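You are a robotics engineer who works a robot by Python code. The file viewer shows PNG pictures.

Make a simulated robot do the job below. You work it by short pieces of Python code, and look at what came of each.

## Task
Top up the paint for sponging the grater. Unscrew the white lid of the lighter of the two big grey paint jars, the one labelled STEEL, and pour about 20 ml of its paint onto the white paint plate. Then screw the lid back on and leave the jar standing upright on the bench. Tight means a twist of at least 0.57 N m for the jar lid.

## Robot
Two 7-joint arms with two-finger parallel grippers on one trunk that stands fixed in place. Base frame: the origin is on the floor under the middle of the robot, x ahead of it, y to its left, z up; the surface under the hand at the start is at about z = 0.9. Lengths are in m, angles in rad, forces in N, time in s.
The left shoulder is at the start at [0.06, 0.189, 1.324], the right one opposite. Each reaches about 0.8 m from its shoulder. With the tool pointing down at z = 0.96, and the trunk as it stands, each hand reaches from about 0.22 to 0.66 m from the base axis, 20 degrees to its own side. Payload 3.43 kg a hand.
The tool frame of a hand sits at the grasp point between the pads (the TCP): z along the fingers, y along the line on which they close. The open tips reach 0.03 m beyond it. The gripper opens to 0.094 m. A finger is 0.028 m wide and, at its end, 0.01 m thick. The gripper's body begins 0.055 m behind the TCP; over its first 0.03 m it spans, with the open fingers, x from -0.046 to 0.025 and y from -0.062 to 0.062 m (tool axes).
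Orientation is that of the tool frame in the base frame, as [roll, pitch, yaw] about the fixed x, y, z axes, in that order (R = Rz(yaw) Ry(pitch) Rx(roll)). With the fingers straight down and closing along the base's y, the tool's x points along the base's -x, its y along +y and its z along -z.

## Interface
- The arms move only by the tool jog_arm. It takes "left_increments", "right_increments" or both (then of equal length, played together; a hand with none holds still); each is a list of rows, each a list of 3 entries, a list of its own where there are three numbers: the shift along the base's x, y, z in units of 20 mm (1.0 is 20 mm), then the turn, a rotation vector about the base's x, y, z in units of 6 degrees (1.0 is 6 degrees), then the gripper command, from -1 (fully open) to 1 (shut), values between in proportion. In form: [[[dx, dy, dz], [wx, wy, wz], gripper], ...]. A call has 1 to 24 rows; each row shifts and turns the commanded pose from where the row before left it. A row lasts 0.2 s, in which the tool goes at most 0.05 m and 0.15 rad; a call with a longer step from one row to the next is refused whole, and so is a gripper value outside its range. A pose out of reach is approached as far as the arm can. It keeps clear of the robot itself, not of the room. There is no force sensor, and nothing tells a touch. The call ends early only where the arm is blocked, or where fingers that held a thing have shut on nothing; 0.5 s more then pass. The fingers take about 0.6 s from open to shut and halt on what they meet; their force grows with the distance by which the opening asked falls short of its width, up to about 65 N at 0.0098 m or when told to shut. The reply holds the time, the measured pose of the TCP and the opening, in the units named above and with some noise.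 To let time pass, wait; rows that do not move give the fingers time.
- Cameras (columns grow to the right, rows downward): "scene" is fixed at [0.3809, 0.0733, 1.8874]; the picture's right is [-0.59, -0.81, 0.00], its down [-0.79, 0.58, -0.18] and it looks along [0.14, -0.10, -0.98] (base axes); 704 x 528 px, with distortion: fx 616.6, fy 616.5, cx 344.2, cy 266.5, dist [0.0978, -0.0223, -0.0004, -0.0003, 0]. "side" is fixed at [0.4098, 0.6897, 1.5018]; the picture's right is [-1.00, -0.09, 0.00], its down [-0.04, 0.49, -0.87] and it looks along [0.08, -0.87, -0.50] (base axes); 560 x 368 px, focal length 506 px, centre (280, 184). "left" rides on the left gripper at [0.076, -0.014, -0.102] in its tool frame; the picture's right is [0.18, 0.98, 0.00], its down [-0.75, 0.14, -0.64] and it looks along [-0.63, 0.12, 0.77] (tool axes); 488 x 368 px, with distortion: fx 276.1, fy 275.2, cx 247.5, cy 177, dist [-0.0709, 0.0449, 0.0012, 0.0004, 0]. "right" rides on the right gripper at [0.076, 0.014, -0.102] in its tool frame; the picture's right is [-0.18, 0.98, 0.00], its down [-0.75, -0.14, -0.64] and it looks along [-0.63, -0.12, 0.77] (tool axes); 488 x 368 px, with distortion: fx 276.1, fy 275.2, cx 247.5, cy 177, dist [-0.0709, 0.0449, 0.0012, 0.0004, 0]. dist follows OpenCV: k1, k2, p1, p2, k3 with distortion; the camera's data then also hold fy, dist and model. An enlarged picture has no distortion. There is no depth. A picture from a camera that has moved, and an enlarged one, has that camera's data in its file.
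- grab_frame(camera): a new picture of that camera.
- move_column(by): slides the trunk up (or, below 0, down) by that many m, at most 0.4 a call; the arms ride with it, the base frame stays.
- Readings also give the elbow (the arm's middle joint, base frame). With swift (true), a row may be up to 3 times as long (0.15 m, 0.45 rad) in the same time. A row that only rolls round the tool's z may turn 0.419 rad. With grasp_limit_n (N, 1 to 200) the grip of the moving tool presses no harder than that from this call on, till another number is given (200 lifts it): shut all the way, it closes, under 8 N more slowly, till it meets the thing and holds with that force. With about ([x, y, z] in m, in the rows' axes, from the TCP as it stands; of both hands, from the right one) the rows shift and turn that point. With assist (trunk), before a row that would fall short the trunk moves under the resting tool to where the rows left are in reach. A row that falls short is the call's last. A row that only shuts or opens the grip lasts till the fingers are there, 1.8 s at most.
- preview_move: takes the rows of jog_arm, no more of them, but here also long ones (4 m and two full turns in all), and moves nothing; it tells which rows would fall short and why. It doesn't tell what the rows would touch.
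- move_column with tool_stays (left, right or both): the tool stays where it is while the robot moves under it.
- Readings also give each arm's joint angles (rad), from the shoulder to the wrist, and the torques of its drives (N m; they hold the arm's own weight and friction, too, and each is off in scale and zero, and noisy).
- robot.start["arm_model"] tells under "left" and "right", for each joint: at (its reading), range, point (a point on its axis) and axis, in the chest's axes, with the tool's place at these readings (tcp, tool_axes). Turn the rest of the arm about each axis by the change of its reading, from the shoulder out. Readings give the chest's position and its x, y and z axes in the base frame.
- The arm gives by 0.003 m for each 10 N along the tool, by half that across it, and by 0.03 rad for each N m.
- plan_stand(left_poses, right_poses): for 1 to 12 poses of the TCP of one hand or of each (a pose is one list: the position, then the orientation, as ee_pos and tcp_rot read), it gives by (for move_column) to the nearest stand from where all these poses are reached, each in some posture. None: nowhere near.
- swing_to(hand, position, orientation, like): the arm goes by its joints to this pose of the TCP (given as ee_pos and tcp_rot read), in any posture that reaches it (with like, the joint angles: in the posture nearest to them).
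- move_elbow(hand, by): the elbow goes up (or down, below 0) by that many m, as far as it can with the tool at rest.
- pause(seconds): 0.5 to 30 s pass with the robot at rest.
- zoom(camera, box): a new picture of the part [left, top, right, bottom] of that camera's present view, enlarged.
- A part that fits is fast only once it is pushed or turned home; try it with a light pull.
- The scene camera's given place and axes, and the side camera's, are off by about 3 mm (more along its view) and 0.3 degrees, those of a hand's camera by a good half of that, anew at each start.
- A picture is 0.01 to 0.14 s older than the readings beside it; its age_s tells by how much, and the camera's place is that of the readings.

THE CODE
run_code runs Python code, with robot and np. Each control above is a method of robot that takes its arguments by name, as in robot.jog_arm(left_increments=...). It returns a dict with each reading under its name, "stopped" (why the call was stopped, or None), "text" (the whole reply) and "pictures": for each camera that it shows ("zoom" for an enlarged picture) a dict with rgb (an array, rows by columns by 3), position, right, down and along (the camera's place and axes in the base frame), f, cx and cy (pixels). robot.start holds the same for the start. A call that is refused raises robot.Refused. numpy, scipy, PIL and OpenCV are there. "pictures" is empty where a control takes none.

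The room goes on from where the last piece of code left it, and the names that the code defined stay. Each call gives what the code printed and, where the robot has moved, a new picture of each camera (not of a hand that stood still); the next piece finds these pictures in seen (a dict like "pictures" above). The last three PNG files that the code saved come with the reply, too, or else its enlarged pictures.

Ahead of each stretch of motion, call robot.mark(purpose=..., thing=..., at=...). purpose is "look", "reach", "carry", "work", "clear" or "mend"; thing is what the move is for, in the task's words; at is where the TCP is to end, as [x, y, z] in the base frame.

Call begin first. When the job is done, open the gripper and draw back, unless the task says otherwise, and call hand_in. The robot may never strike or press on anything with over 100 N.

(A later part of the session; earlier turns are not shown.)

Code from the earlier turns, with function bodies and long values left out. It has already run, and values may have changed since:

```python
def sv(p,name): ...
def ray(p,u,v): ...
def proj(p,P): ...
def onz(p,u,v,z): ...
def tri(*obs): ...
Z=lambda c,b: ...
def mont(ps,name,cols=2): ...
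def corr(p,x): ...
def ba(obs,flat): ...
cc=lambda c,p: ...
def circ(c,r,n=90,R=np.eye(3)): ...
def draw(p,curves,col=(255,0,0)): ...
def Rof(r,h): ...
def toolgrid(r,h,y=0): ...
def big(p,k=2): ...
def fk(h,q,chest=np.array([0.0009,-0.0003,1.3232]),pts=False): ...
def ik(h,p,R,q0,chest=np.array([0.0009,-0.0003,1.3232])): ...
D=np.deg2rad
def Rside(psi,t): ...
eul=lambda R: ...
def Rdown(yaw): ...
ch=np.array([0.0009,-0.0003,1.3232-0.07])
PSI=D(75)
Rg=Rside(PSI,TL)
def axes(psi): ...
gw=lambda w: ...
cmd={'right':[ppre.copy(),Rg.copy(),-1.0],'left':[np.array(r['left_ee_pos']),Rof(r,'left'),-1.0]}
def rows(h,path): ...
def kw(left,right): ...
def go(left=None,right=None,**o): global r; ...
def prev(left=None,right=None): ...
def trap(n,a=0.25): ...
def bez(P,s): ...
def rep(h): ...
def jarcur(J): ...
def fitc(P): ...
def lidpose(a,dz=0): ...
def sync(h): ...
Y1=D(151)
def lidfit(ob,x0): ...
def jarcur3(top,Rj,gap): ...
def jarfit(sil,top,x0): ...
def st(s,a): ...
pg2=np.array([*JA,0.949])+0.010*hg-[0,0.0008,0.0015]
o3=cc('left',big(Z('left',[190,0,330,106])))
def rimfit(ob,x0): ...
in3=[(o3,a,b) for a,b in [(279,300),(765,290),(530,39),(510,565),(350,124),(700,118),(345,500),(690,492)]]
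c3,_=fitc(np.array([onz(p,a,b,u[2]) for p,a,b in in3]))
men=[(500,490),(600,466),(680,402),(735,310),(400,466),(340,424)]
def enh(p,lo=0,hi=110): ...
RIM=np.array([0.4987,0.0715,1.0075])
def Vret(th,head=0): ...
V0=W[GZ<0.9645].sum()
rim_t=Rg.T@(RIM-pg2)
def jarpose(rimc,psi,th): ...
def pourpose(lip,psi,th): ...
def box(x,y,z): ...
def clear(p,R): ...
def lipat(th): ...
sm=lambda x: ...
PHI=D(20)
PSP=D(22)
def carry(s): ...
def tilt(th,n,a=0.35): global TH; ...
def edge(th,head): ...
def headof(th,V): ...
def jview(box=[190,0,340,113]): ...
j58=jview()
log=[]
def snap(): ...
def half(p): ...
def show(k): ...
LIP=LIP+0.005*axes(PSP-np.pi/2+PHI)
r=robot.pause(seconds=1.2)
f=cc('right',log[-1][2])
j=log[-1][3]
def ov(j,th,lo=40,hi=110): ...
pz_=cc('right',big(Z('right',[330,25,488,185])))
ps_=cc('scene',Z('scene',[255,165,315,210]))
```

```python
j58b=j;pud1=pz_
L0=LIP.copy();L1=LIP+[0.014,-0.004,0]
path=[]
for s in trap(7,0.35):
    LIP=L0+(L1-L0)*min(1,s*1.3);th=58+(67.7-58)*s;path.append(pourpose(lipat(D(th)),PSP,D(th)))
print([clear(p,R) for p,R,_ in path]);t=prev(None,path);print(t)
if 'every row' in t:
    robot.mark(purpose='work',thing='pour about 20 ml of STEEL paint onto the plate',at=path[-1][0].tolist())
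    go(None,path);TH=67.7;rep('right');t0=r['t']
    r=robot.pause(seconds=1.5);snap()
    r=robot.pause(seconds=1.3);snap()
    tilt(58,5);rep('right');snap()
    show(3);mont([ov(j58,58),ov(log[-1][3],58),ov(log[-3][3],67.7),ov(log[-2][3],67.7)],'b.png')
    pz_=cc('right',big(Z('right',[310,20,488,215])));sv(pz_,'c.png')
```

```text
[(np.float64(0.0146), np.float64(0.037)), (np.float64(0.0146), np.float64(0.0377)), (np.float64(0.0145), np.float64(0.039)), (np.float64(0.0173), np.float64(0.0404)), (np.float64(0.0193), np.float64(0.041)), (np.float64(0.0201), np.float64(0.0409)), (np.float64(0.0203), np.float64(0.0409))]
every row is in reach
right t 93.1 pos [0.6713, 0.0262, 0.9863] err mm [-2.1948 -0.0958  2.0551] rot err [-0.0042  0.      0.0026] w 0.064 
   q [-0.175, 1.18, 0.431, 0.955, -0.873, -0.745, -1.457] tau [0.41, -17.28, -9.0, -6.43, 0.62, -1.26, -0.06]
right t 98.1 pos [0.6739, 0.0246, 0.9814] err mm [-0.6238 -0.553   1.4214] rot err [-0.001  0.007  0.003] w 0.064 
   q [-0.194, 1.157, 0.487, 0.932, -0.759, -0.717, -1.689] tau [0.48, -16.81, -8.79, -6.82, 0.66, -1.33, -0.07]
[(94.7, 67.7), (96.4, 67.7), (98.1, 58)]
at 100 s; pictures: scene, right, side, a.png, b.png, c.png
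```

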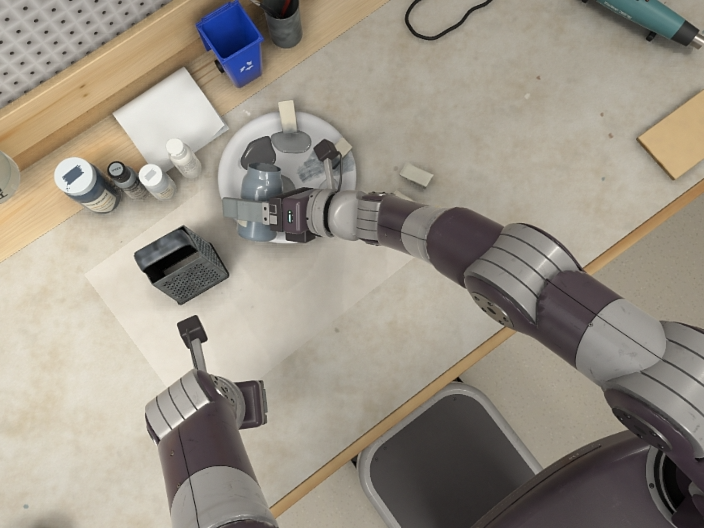

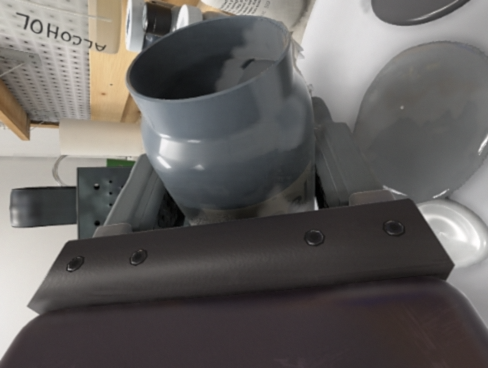

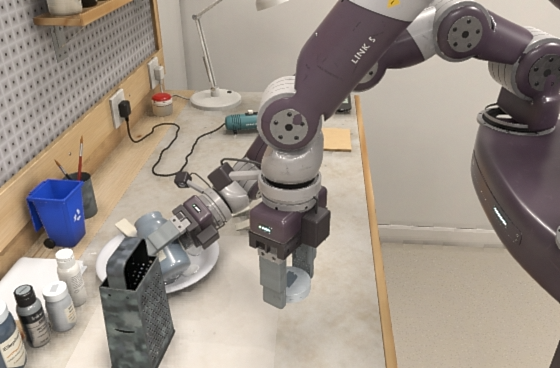

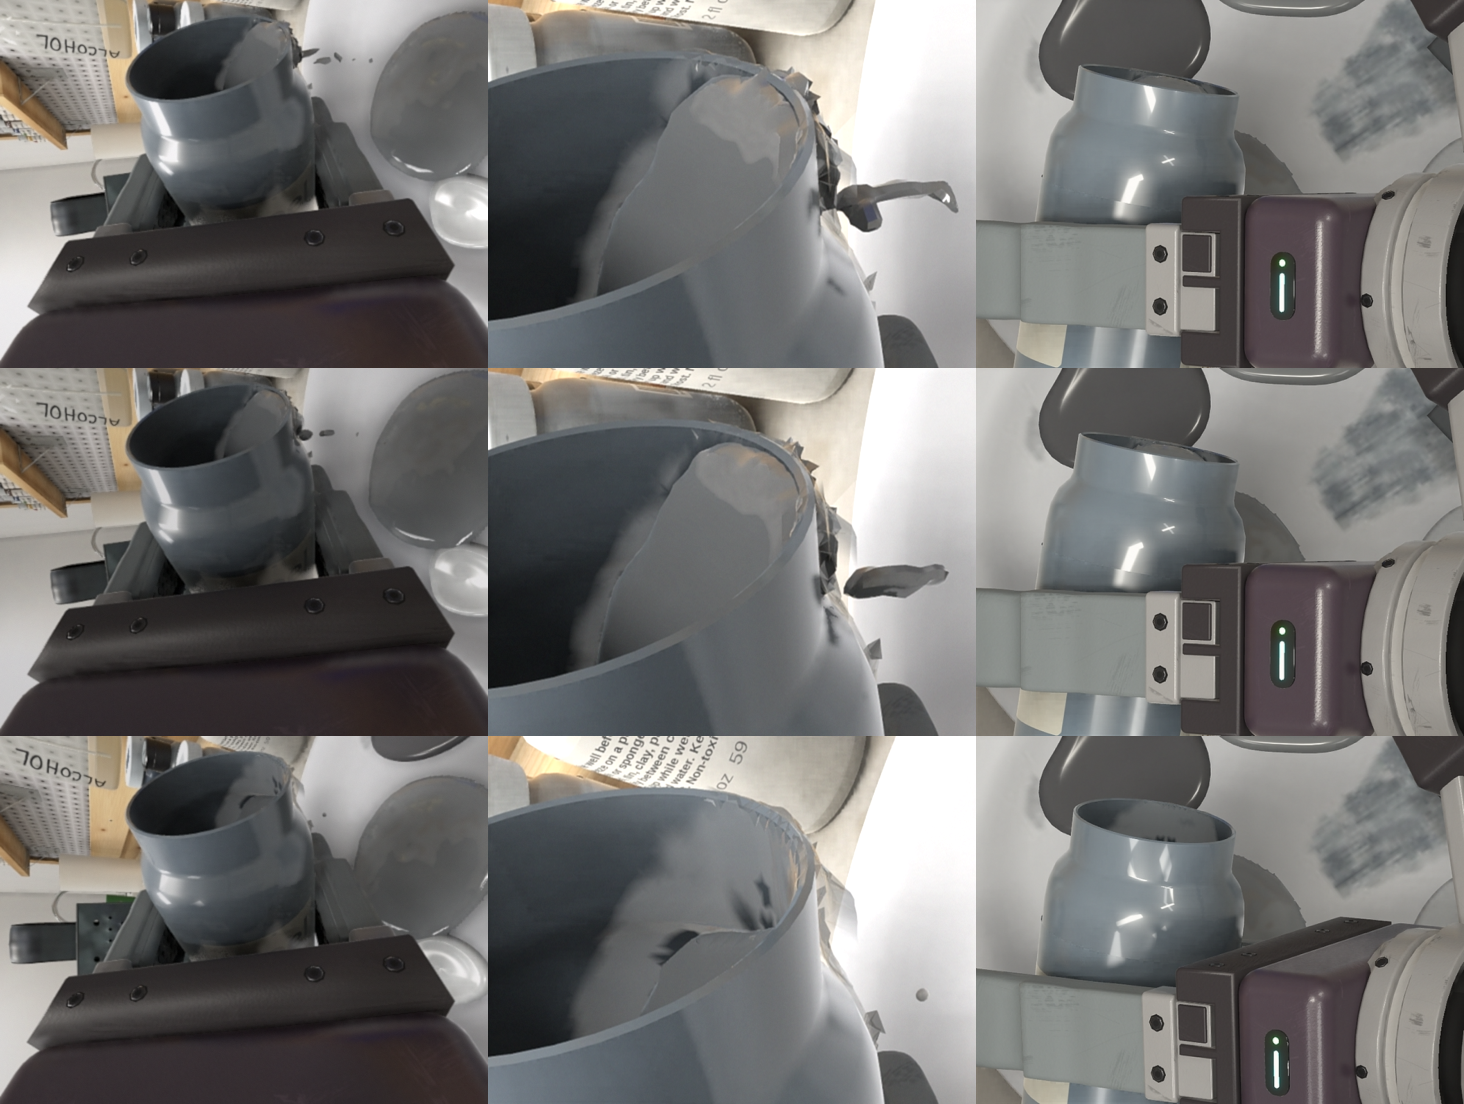

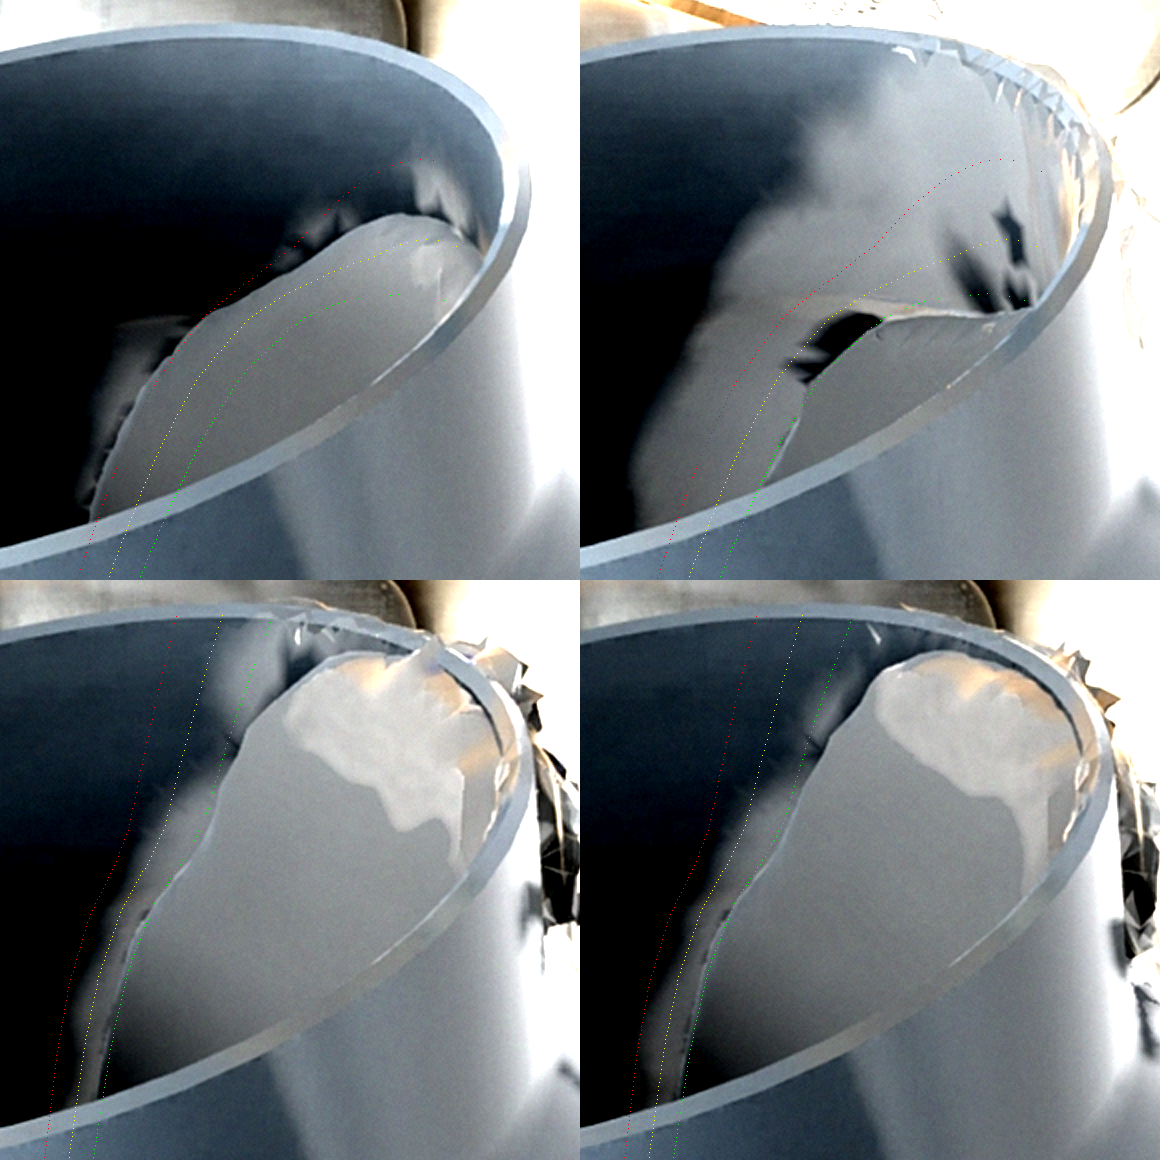

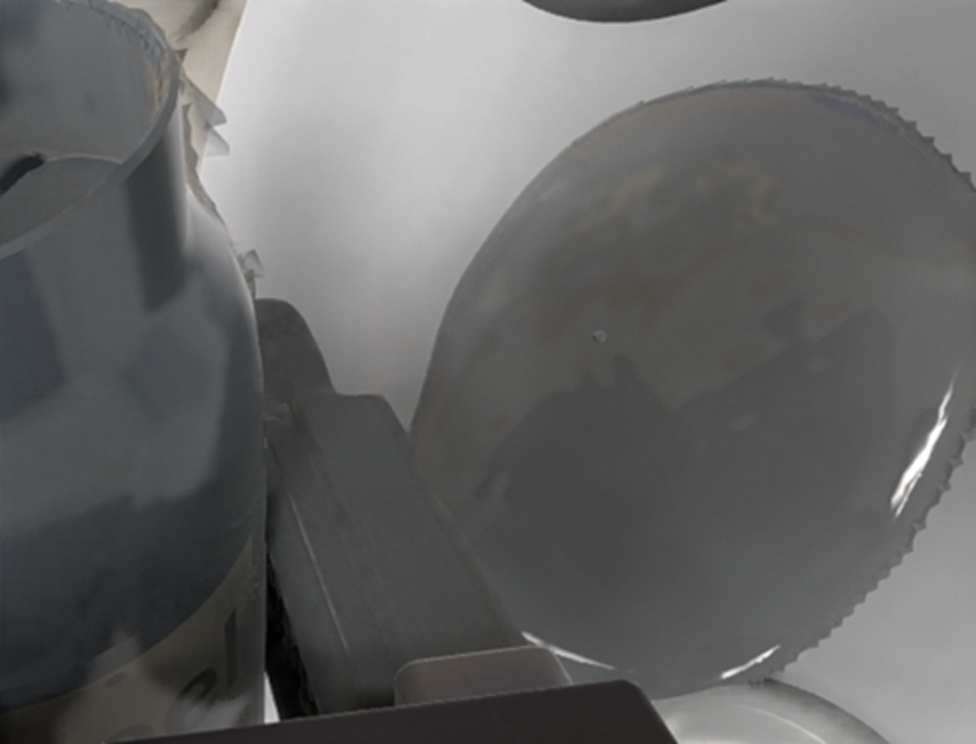

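```python
print(fitc(np.array([onz(pz_,a,b,0.904) for a,b in [(412,430),(470,265),(600,125),(760,80),(900,120),(965,180),(960,450),(880,590),(770,678),(660,697)]])))
snap();mont([ov(j58,58),ov(log[-1][3],58)],'b.png');sv(enh(big(Z('right',[270,10,410,150])),0,190),'c.png')
rim1=cmd['right'][0]+cmd['right'][1]@rim_t;print(rim1)
def back(s): return jarpose(bez([rim1,[0.67,-0.012,1.045],[0.66,-0.03,1.048],[0.52,0.04,1.045],RIM+[0,0,0.035],RIM+[0,0,0.004]],s),PSP+(PSI-PSP)*sm(s/0.9),D(58)*(1-sm(s/0.55)))
ss=trap(30,0.12);Rb=[back(s) for s in ss];q=np.array(r['right_joint angles'])
for s,(p,R,_) in list(zip(ss,Rb))[::2]:
    q,e=ik('right',p,R,q,ch);print(round(s,2),p+R@rim_t,round(58*(1-sm(s/.55))),clear(p,R),q,round(e,4))
print(max(np.linalg.norm(x[1]) for x in rows('right',Rb))*D(6),prev(None,Rb[1::2]))
```

```text
(array([ 0.6886, -0.0121]), np.float64(0.037581320231374934))
[ 0.7016 -0.0159  1.0154]
0.01 [ 0.7007 -0.0159  1.0161] 58 (np.float64(0.0153), np.float64(0.0406)) [-0.1944  1.0746  1.0746  0.1565 -1.0405 -0.5458 -1.3413] 0.0
0.05 [ 0.6944 -0.0154  1.0218] 57 (np.float64(0.0195), np.float64(0.0406)) [-0.1967  1.0115  1.0115  0.3723 -0.9188 -0.5944 -1.5051] 0.0
0.12 [ 0.6832 -0.0151  1.0298] 51 (np.float64(0.0203), np.float64(0.043)) [-0.1939  0.9622  0.9622  0.5585 -0.8186 -0.6564 -1.7391] 0.0
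0.2 [ 0.67   -0.0138  1.0357] 41 (np.float64(0.019), np.float64(0.0474)) [-0.1835  0.9431  0.9431  0.6643 -0.7626 -0.727  -1.9991] 0.0
0.27 [ 0.6537 -0.0105  1.0397] 29 (np.float64(0.0182), np.float64(0.0524)) [-0.1664  0.9431  0.9431  0.7192 -0.7474 -0.815  -2.26  ] 0.0
0.35 [ 0.6342 -0.0047  1.0422] 18 (np.float64(0.0169), np.float64(0.056)) [-0.1456  0.9557  0.9557  0.7331 -0.7773 -0.9134 -2.4869] 0.0
0.42 [0.6122 0.0037 1.0435] 8 (np.float64(0.0159), np.float64(0.0557)) [-0.1269  0.973   0.973   0.722  -0.8446 -1.009  -2.6547] 0.0
0.5 [0.5889 0.0142 1.0436] 1 (np.float64(0.0174), np.float64(0.062)) [-0.1165  0.985   0.985   0.7142 -0.9337 -1.0899 -2.7489] 0.0
0.58 [0.5656 0.026  1.0427] 0 (np.float64(0.0362), np.float64(0.0737)) [-0.1172  0.9833  0.9833  0.7386 -1.0312 -1.1476 -2.7637] 0.0
0.65 [0.5442 0.0382 1.0407] 0 (np.float64(0.0342), np.float64(0.0639)) [-0.1262  0.9823  0.9823  0.7571 -1.1163 -1.1891 -2.7596] 0.0
0.73 [0.5259 0.0497 1.0375] 0 (np.float64(0.031), np.float64(0.0602)) [-0.1407  0.9871  0.9871  0.7563 -1.1807 -1.2181 -2.756 ] 0.0
0.8 [0.5121 0.0596 1.033 ] 0 (np.float64(0.0265), np.float64(0.064)) [-0.1572  0.9972  0.9972  0.7398 -1.2209 -1.2354 -2.7532] 0.0
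0.88 [0.5033 0.0668 1.0266] 0 (np.float64(0.0201), np.float64(0.0691)) [-0.1728  1.0121  1.0121  0.7137 -1.2322 -1.2415 -2.755 ] 0.0
0.95 [0.4993 0.0708 1.0182] 0 (np.float64(0.0117), np.float64(0.0718)) [-0.184   1.0334  1.0334  0.6723 -1.2225 -1.2384 -2.7576] 0.0
0.99 [0.4987 0.0715 1.0123] 0 (np.float64(0.0058), np.float64(0.0722)) [-0.186   1.0524  1.0524  0.6252 -1.2236 -1.2345 -2.7487] 0.0
0.11570922821694002 every row is in reach
at 106 s; pictures: scene, side, b.png, c.png
```

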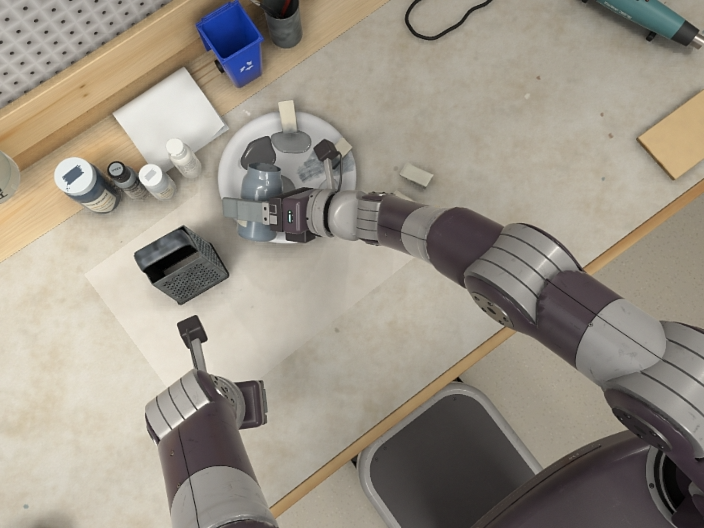

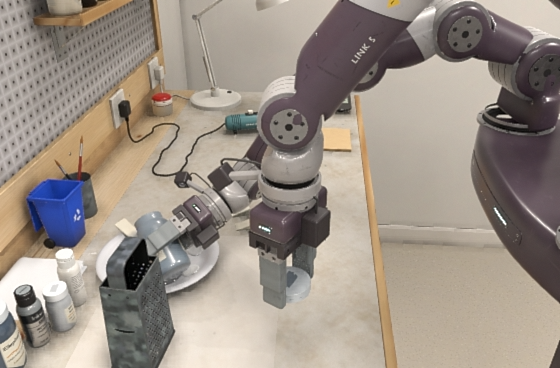

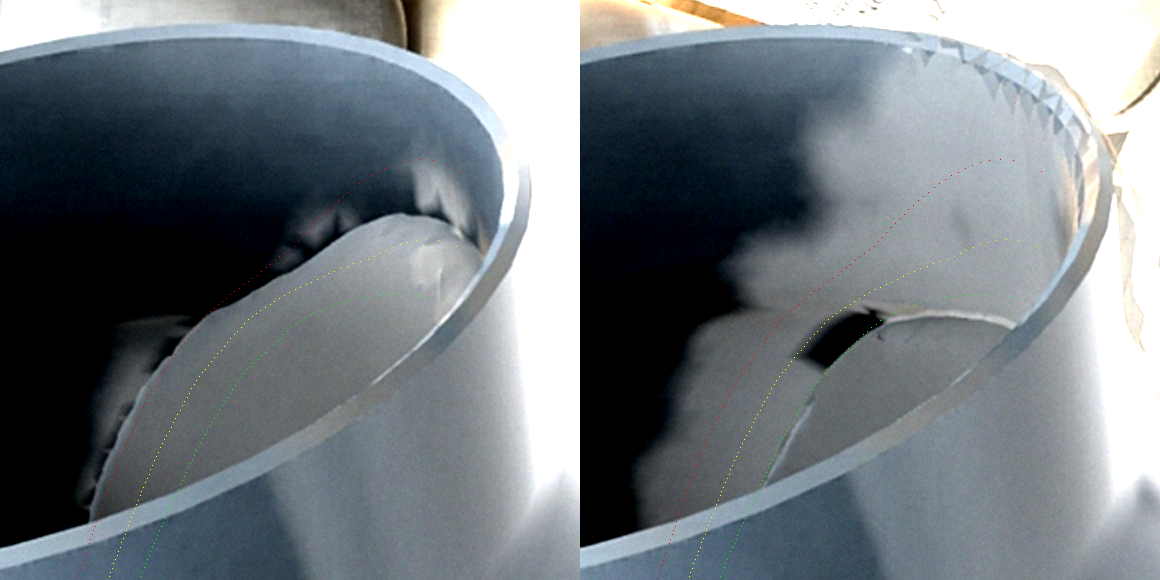

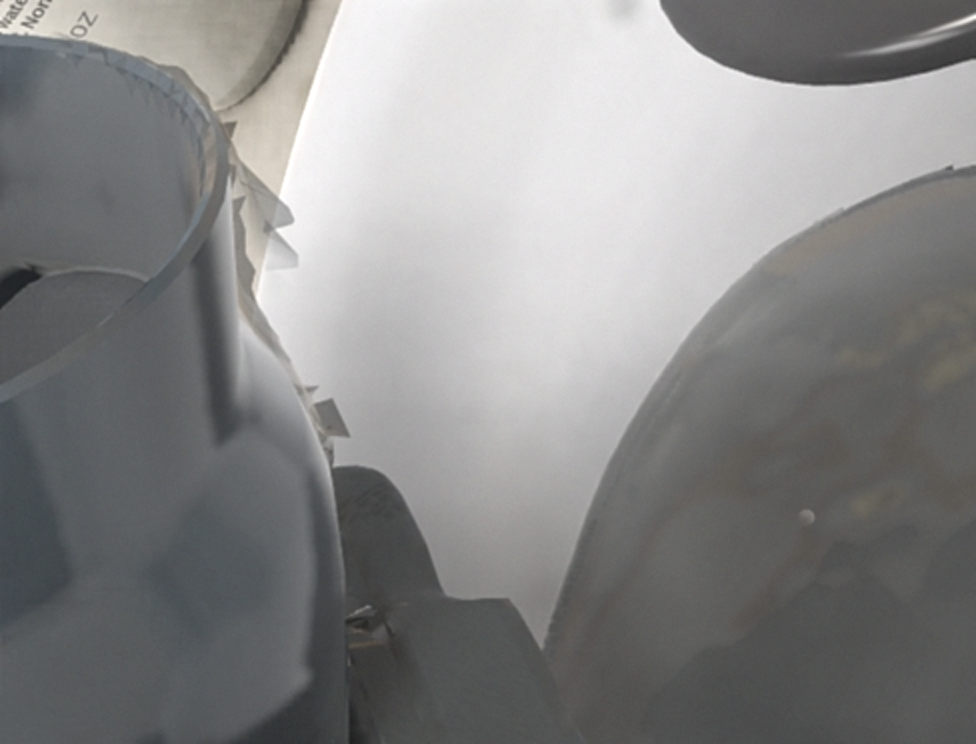

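```python
robot.mark(purpose='carry',thing='STEEL jar back to the bench',at=pg2.tolist())
pm2=np.array([*(RIM[:2]+0.03*axes(D(141))[:2]),1.10])
def back(s): return jarpose(bez([rim1,[0.67,-0.012,1.045],[0.66,-0.03,1.048],[0.52,0.04,1.045],RIM+[0,0,0.03],RIM+[0,0,0.0005]],s),PSP+(PSI-PSP)*sm(s/0.9),D(58)*(1-sm(s/0.55)))
t_=(np.arange(24)+.5)/24;v_=np.minimum(1,np.minimum(t_/0.1,(1-t_)/0.2));v_*=np.interp(t_,[0,0.4,0.6,1],[0.92,0.92,1.1,1.1]);ss=np.cumsum(v_)/v_.sum()
Rb=[back(s) for s in ss];p0=cmd['left'][0].copy()
L=[(p0+(pm2-p0)*s,Rdown(Y1),1) for s in np.r_[np.zeros(15),trap(9,0.4)]]
mx=max(np.linalg.norm(x[1]) for x in rows('right',Rb))*D(6);t=prev(L,Rb);print(mx,t)
if 'every row' in t and mx<0.15:
    go(L,Rb);rep('left');rep('right')
    n1=cc('side',big(Z('side',[190,240,330,340])));sv(n1,'a.png');n2=cc('right',big(Z('right',[90,0,340,190])));sv(n2,'b.png');n3=cc('left',big(Z('left',[190,0,330,106])));sv(enh(n3,20,130),'c.png')
```

```text
0.1369428500504232 every row is in reach
left t 111.7 pos [0.4765, 0.0916, 1.0984] err mm [ 1.1144  1.2204 -1.6   ] rot err [ 0.0014 -0.0008 -0.0039] w 0.0538 
   q [-0.234, 0.529, 0.25, 1.623, -0.002, 0.74, 2.866] tau [-0.14, -13.17, -8.61, -4.08, 0.03, -0.04, -0.08]
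right t 111.7 pos [0.5008, 0.0789, 0.9496] err mm [-1.4882 -0.3593  1.6   ] rot err [-0.0047  0.0027  0.0025] w 0.064 
   q [-0.187, 1.136, 0.782, 0.925, -1.19, -1.271, -2.862] tau [0.68, -14.83, -6.81, -4.12, 0.55, -1.54, -0.13]
at 113 s; pictures: scene, right, left, side, a.png, b.png, c.png
```

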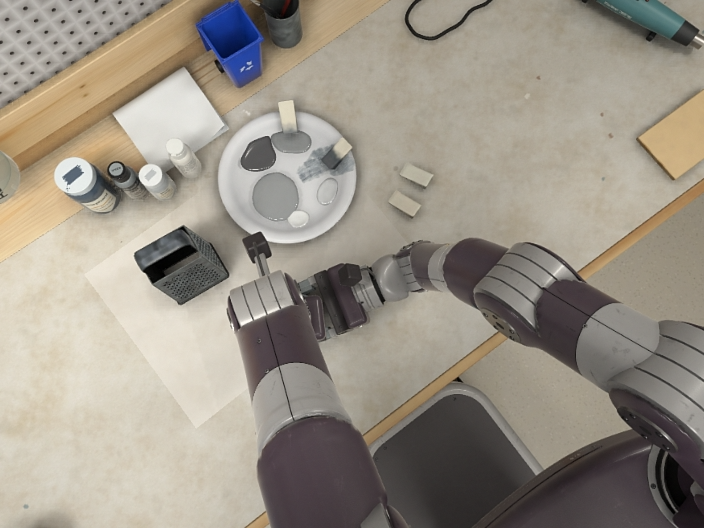

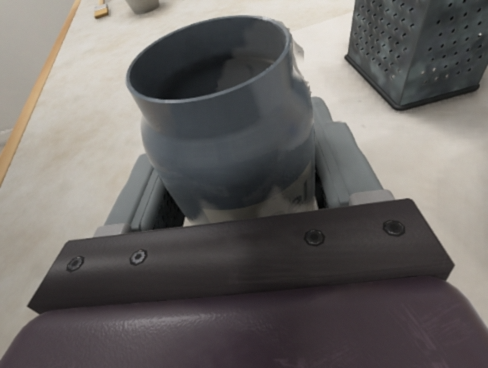

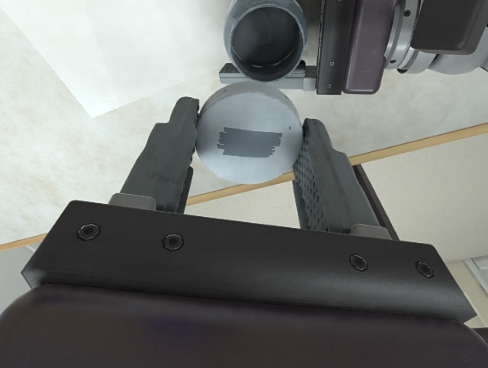

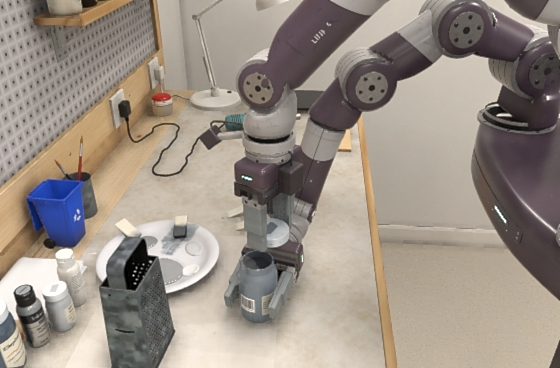

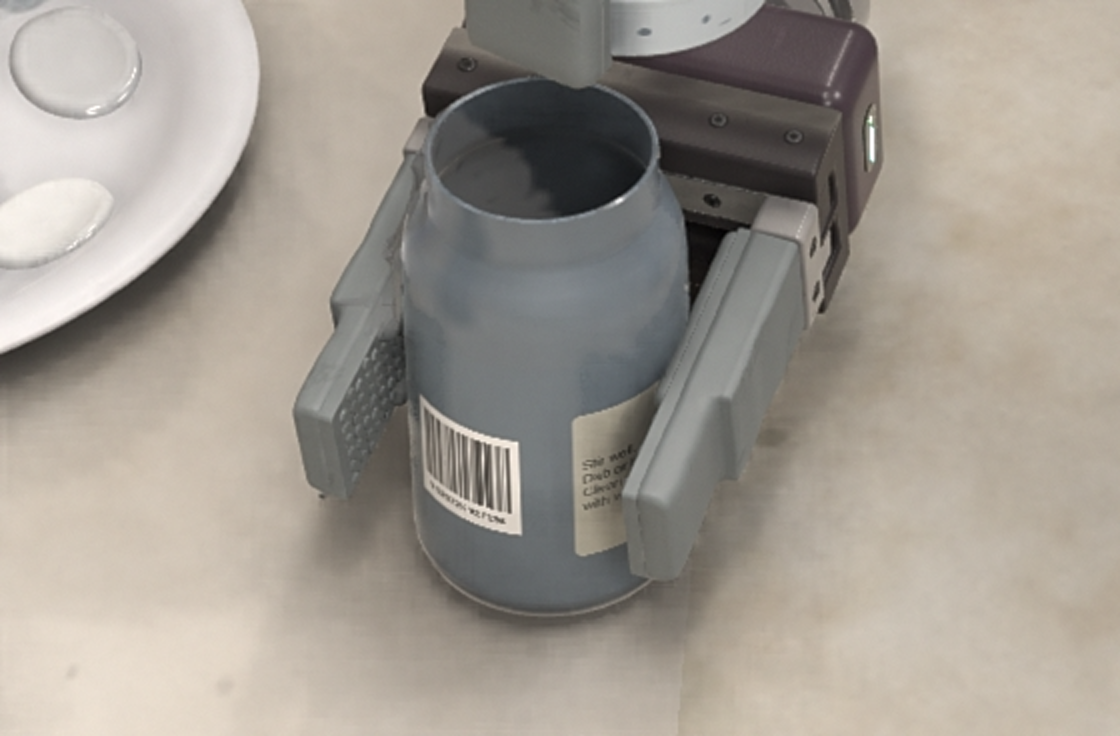

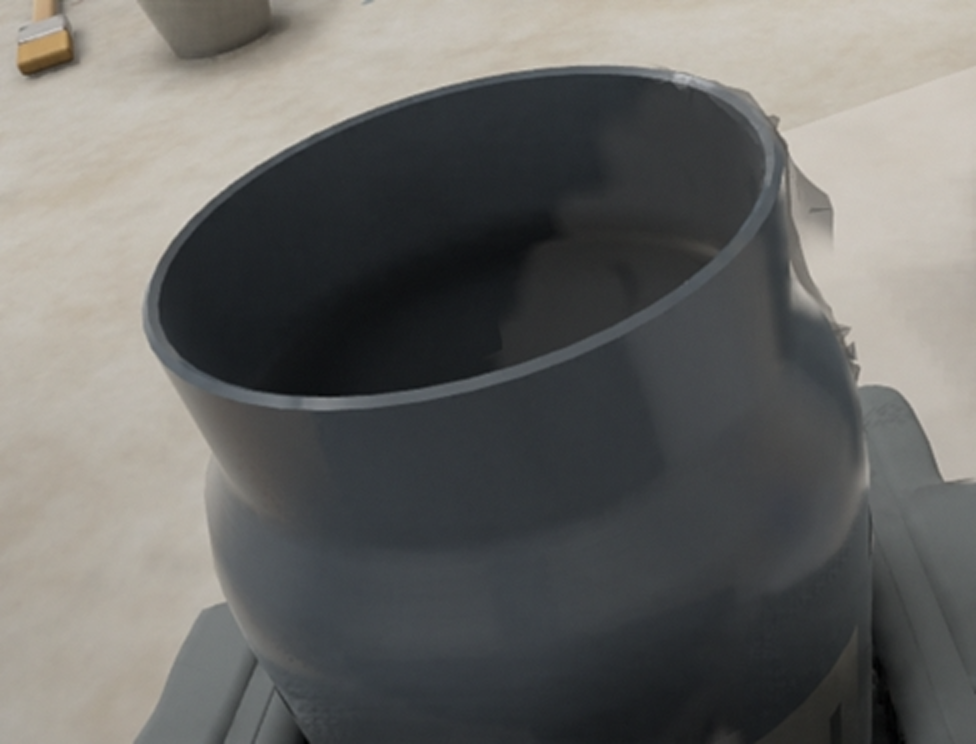

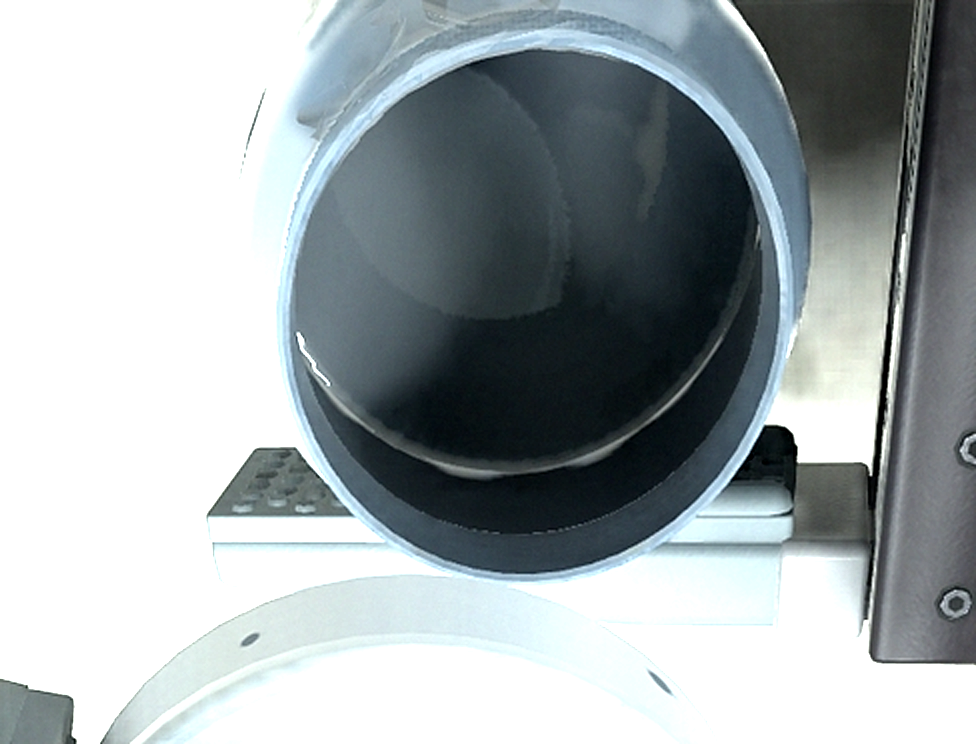

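```python
from scipy.optimize import brentq
def depth(p,rimpts,men):
    zr=brentq(lambda z:fitc(np.array([onz(p,a,b,z) for a,b in rimpts]))[1]-0.02345,0.98,1.03)
    c,_=fitc(np.array([onz(p,a,b,zr) for a,b in rimpts]))
    return c,zr,np.array([zr-brentq(lambda z:np.linalg.norm(onz(p,a,b,z)[:2]-c)-0.0294,0.9,1.0) for a,b in men])*1000
print(depth(o3,[x[1:] for x in in3],men))
rp=[(290,305),(778,300),(545,49),(530,573),(360,137),(712,125),(352,500),(700,497)]
res_=depth(n3,rp,[(520,474),(630,437),(700,365),(420,459),(350,416)]);print(res_)
c_,zr,dd=res_
n3b=cc('left',big(Z('left',[190,0,330,106])))
sv(draw(enh(n3b,20,130),[circ([*c_,zr],0.02345,150),circ([*c_,zr-0.0425],0.0294,150),circ([*c_,zr-0.050],0.0294,300)]),'a.png')
sv(draw(enh(o3,20,130),[circ([*c3,1.0075],0.0235,150),circ([*c3,0.965],0.0294,150)]),'b.png')
sv(Z('scene',[195,90,385,255]),'c.png')
# lid centre in the left tool frame
LV=cc('left',big(Z('left',[180,72,325,190])));pl=np.array(r['left_ee_pos']);Rl=Rof(r,'left')
v,e=lidfit([(LV,'s',719,356),(LV,'a',673,389),(LV,'b',310,352),(LV,'c',302,524),(LV,'d',583,542)],[pl[0],pl[1],pl[2]-0.016,0,0,D(147)])
print(v,e,(v[:3]-pl)*1000,Rl.T@(v[:3]-pl)*1000)
print('shift needed',np.array([*c_,zr])-v[:3])
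```

```text
(array([0.4987, 0.0712]), 1.0082569026438863, array([41.9091, 41.4985, 42.5898, 43.8172, 43.6263, 45.1772]))
(array([0.4984, 0.0707]), 1.0084368754021538, array([50.2014, 50.0057, 52.0516, 50.2355, 50.0938]))
[0.476  0.0905 1.0837 0.0086 0.0077 2.5573] 0.4784803101131274 [ -0.5093  -1.1028 -14.6902] [ 0.0939  1.2345 14.6883]
shift needed [ 0.0224 -0.0198 -0.0753]
at 113 s; pictures: a.png, b.png, c.png
```

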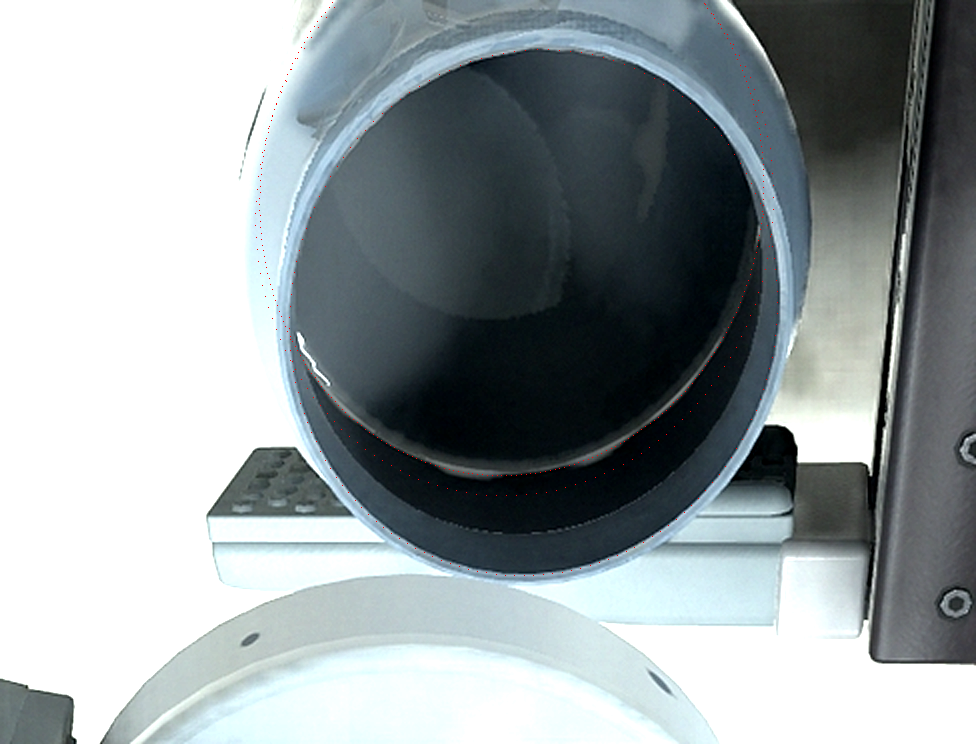

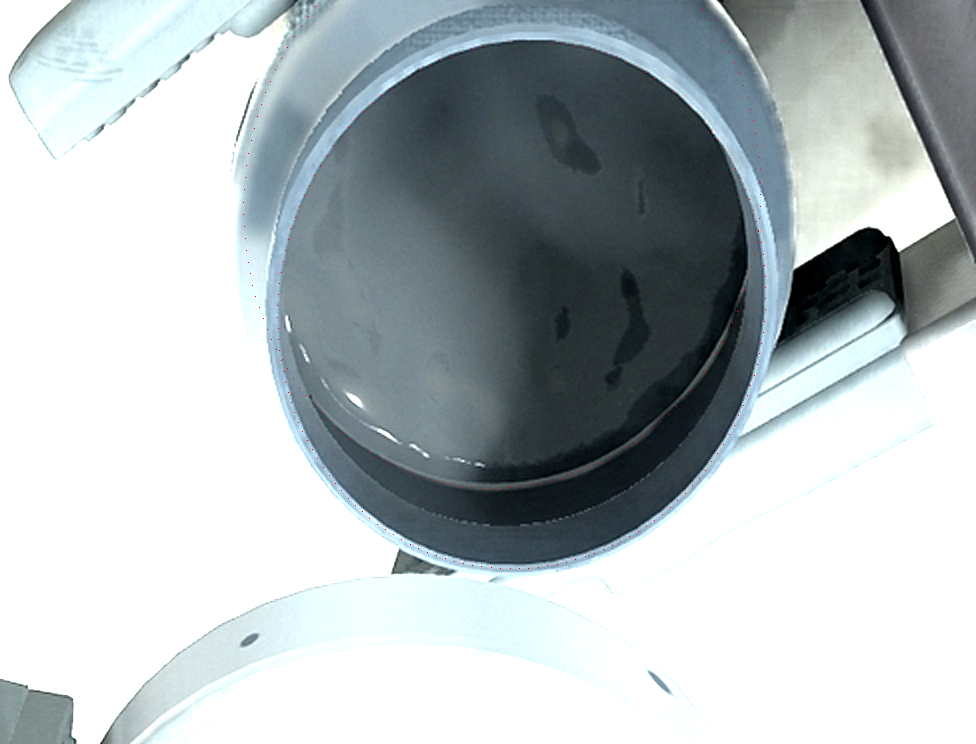

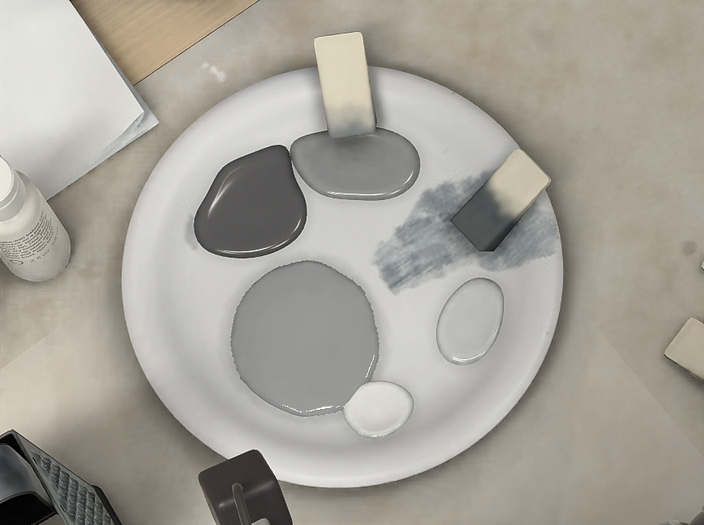

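```python
p0=cmd['left'][0].copy();pa=np.array([p0[0]+0.0224,p0[1]-0.0198,1.0435])
robot.mark(purpose='carry',thing='white lid onto the STEEL jar',at=[pa[0],pa[1],1.029])
q0_=cmd['right'][0].copy()
L=[(bez([p0,[pa[0],pa[1],1.085],pa],s),Rdown(Y1),1) for s in trap(9,0.4)]
Rr=[(q0_+[0,0,-0.0018*s],Rg,1) for s in np.r_[trap(4),np.ones(5)]]
go(L,Rr);rep('left');rep('right')
n1=cc('side',big(Z('side',[215,232,300,288])));sv(n1,'a.png');n2=cc('right',big(Z('right',[60,0,380,240])));sv(n2,'b.png');n3=cc('left',big(Z('left',[170,40,335,165])));sv(n3,'c.png')
```

```text
left t 115.7 pos [0.4974, 0.0699, 1.0435] err mm [-0.3856 -0.6796  0.    ] rot err [ 0.0027 -0.0026 -0.0039] w 0.0538 
   q [-0.264, 0.705, 0.265, 1.491, -0.003, 0.679, 2.897] tau [0.01, -13.74, -9.41, -4.28, -0.01, 0.08, -0.06]
right t 115.7 pos [0.5011, 0.0784, 0.9483] err mm [-1.1882 -0.8593  2.1   ] rot err [-0.0047  0.0028  0.0025] w 0.064 
   q [-0.187, 1.143, 0.78, 0.92, -1.19, -1.271, -2.861] tau [0.37, -12.6, -5.52, -2.77, 0.05, -0.79, -0.12]
at 116 s; pictures: scene, left, side, a.png, b.png, c.png
```

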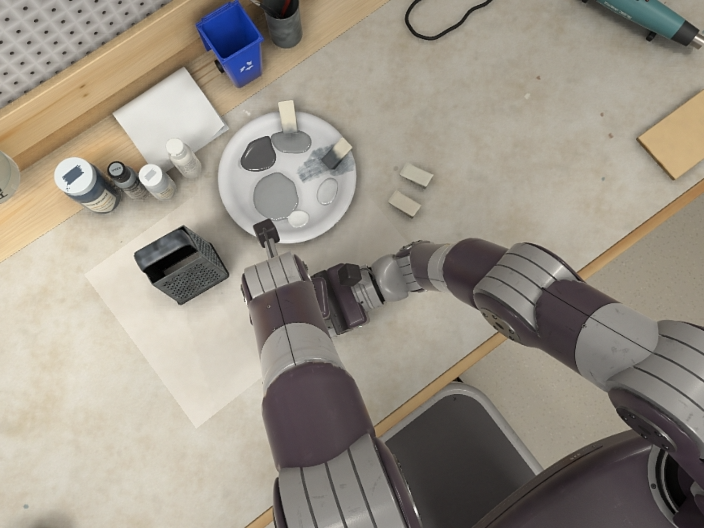

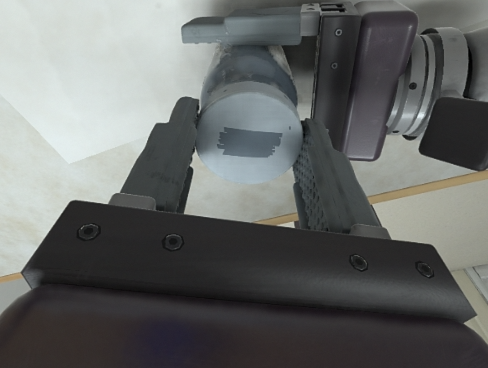

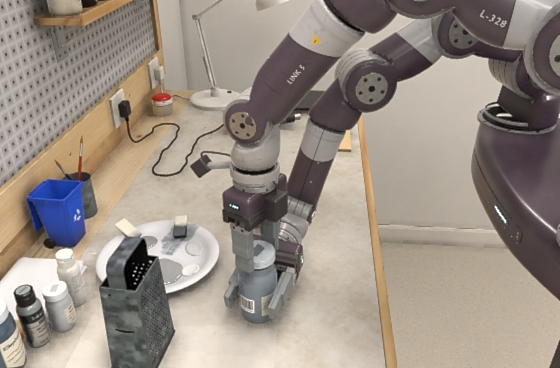

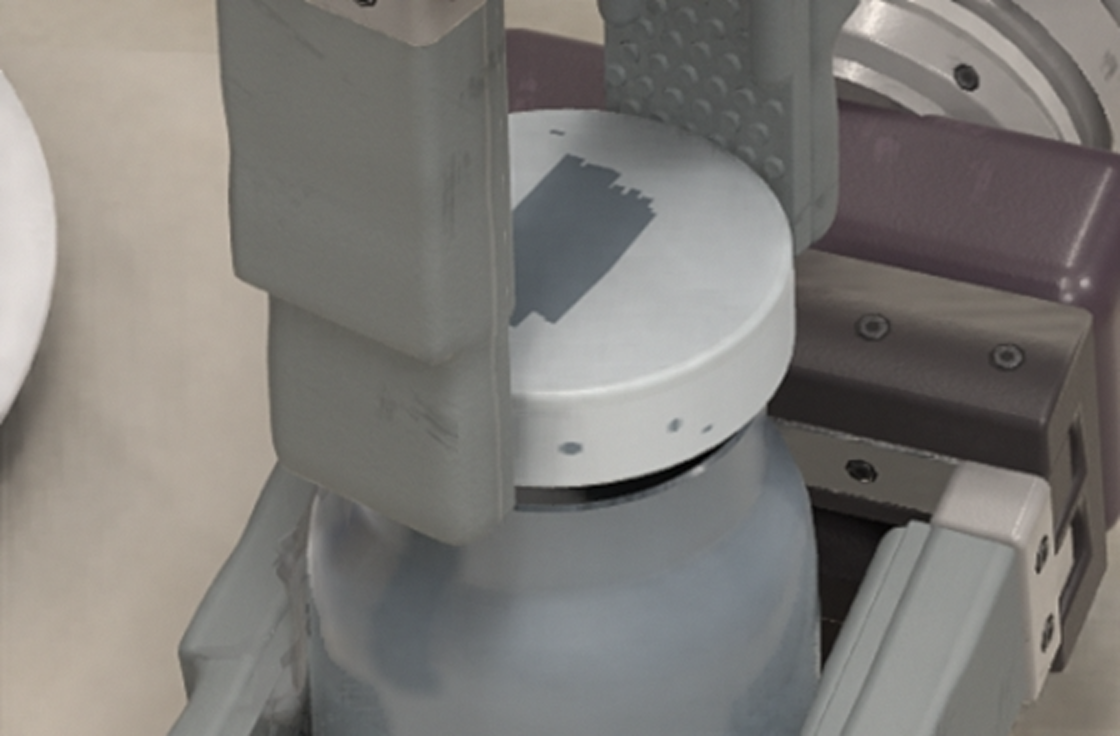

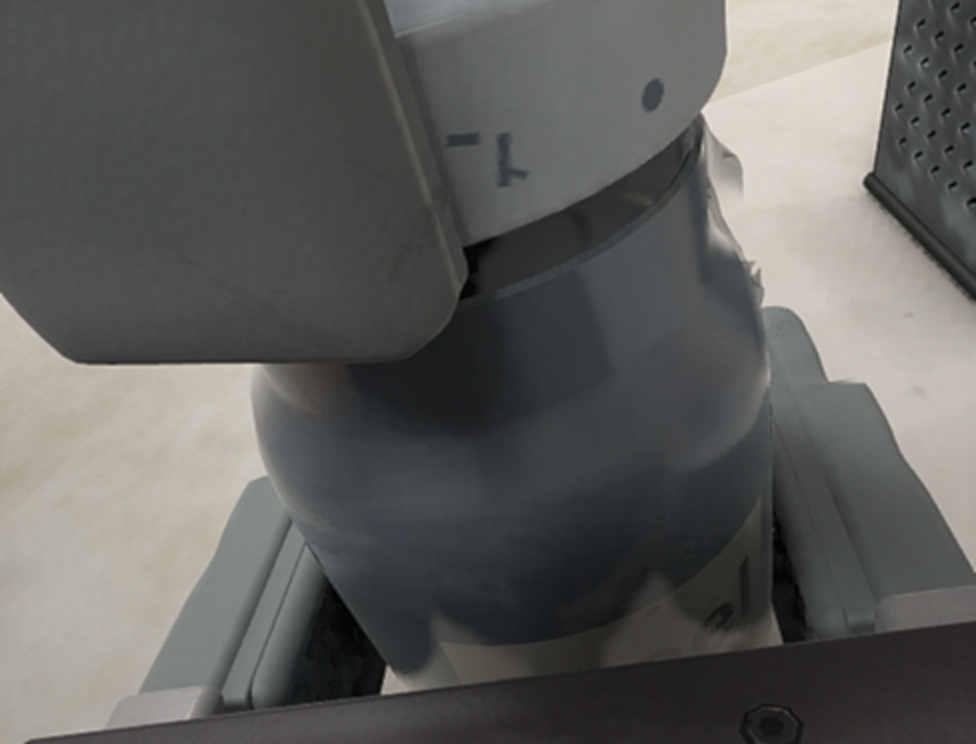

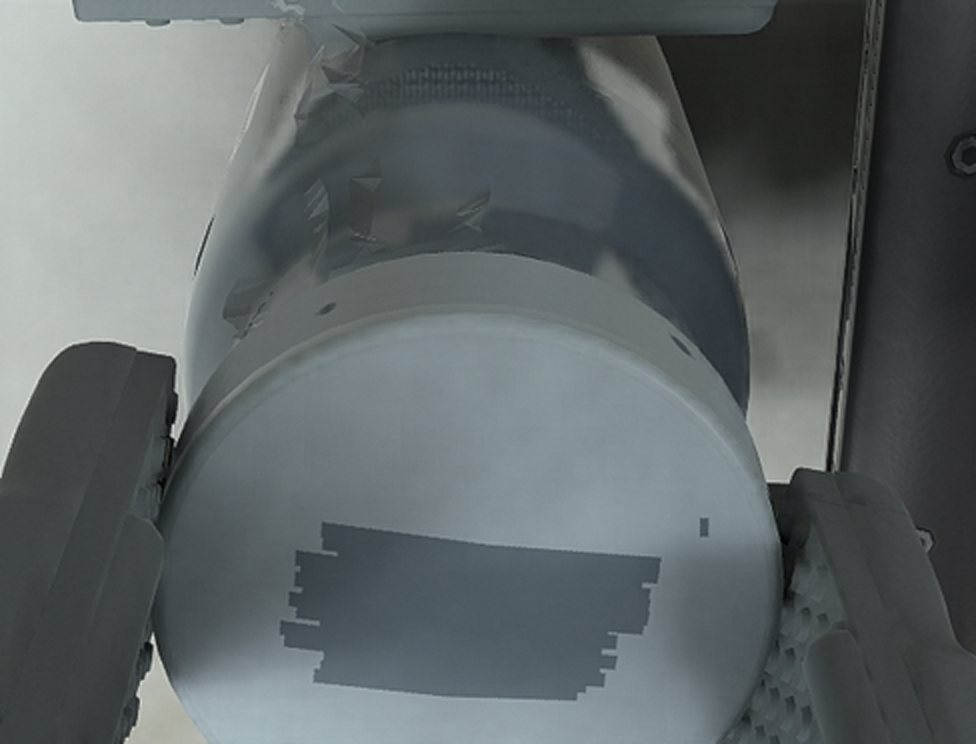

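```python
ps=np.array([pa[0]+0.0004,pa[1]+0.0002,1.0283])
go([(bez([pa,[ps[0],ps[1],1.04],ps],s),Rdown(Y1),1) for s in trap(6,0.4)]);rep('left');rep('right')
A0=Z('left',[180,72,325,190]);B0=Z('right',[60,0,380,240])
def scr(a): return (ps+[0,0,-0.0023*min(a,280)/270],Rdown(Y1-D(a)),1)
if not r['stopped'] and r['left_joint torques'][1]<-11.5:
    robot.mark(purpose='work',thing='screw the white lid back on',at=scr(270)[0].tolist())
    go([scr(35*s) for s in trap(5,0.4)]);rep('left');rep('right')
A1=Z('left',[180,72,325,190]);B1=Z('right',[60,0,380,240]);mont([A0,A1,B0,B1],'a.png');sv(big(Z('side',[215,232,300,288])),'b.png')
```

```text
left t 117.2 pos [0.4989, 0.0719, 1.0287] err mm [0.7144 1.1204 0.4   ] rot err [ 0.0009 -0.0016 -0.0039] w 0.0538 
   q [-0.264, 0.733, 0.276, 1.477, -0.002, 0.653, 2.894] tau [0.82, -13.41, -8.65, -4.18, -0.39, -0.02, 0.02]
right t 117.2 pos [0.5011, 0.0784, 0.9483] err mm [-1.1882 -0.8593  2.1   ] rot err [-0.0044  0.0039  0.0024] w 0.064 
   q [-0.187, 1.143, 0.78, 0.92, -1.19, -1.271, -2.861] tau [0.16, -12.65, -5.76, -2.99, 0.04, -1.0, -0.13]
left t 118.8 pos [0.4988, 0.0718, 1.0284] err mm [0.6144 1.0204 0.3981] rot err [ 0.002  -0.0041  0.    ] w 0.0538 
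   q [-0.265, 0.731, 0.283, 1.473, -0.005, 0.649, 2.293] tau [-0.77, -12.93, -7.75, -2.99, 0.04, 0.23, -0.11]
right t 118.8 pos [0.5009, 0.0783, 0.9483] err mm [-1.3882 -0.9593  2.1   ] rot err [-0.0038  0.0022  0.0005] w 0.064 
   q [-0.187, 1.143, 0.78, 0.92, -1.189, -1.272, -2.862] tau [0.22, -12.69, -5.76, -3.14, 0.09, -0.83, -0.12]
at 120 s; pictures: scene, left, side, a.png, b.png
```

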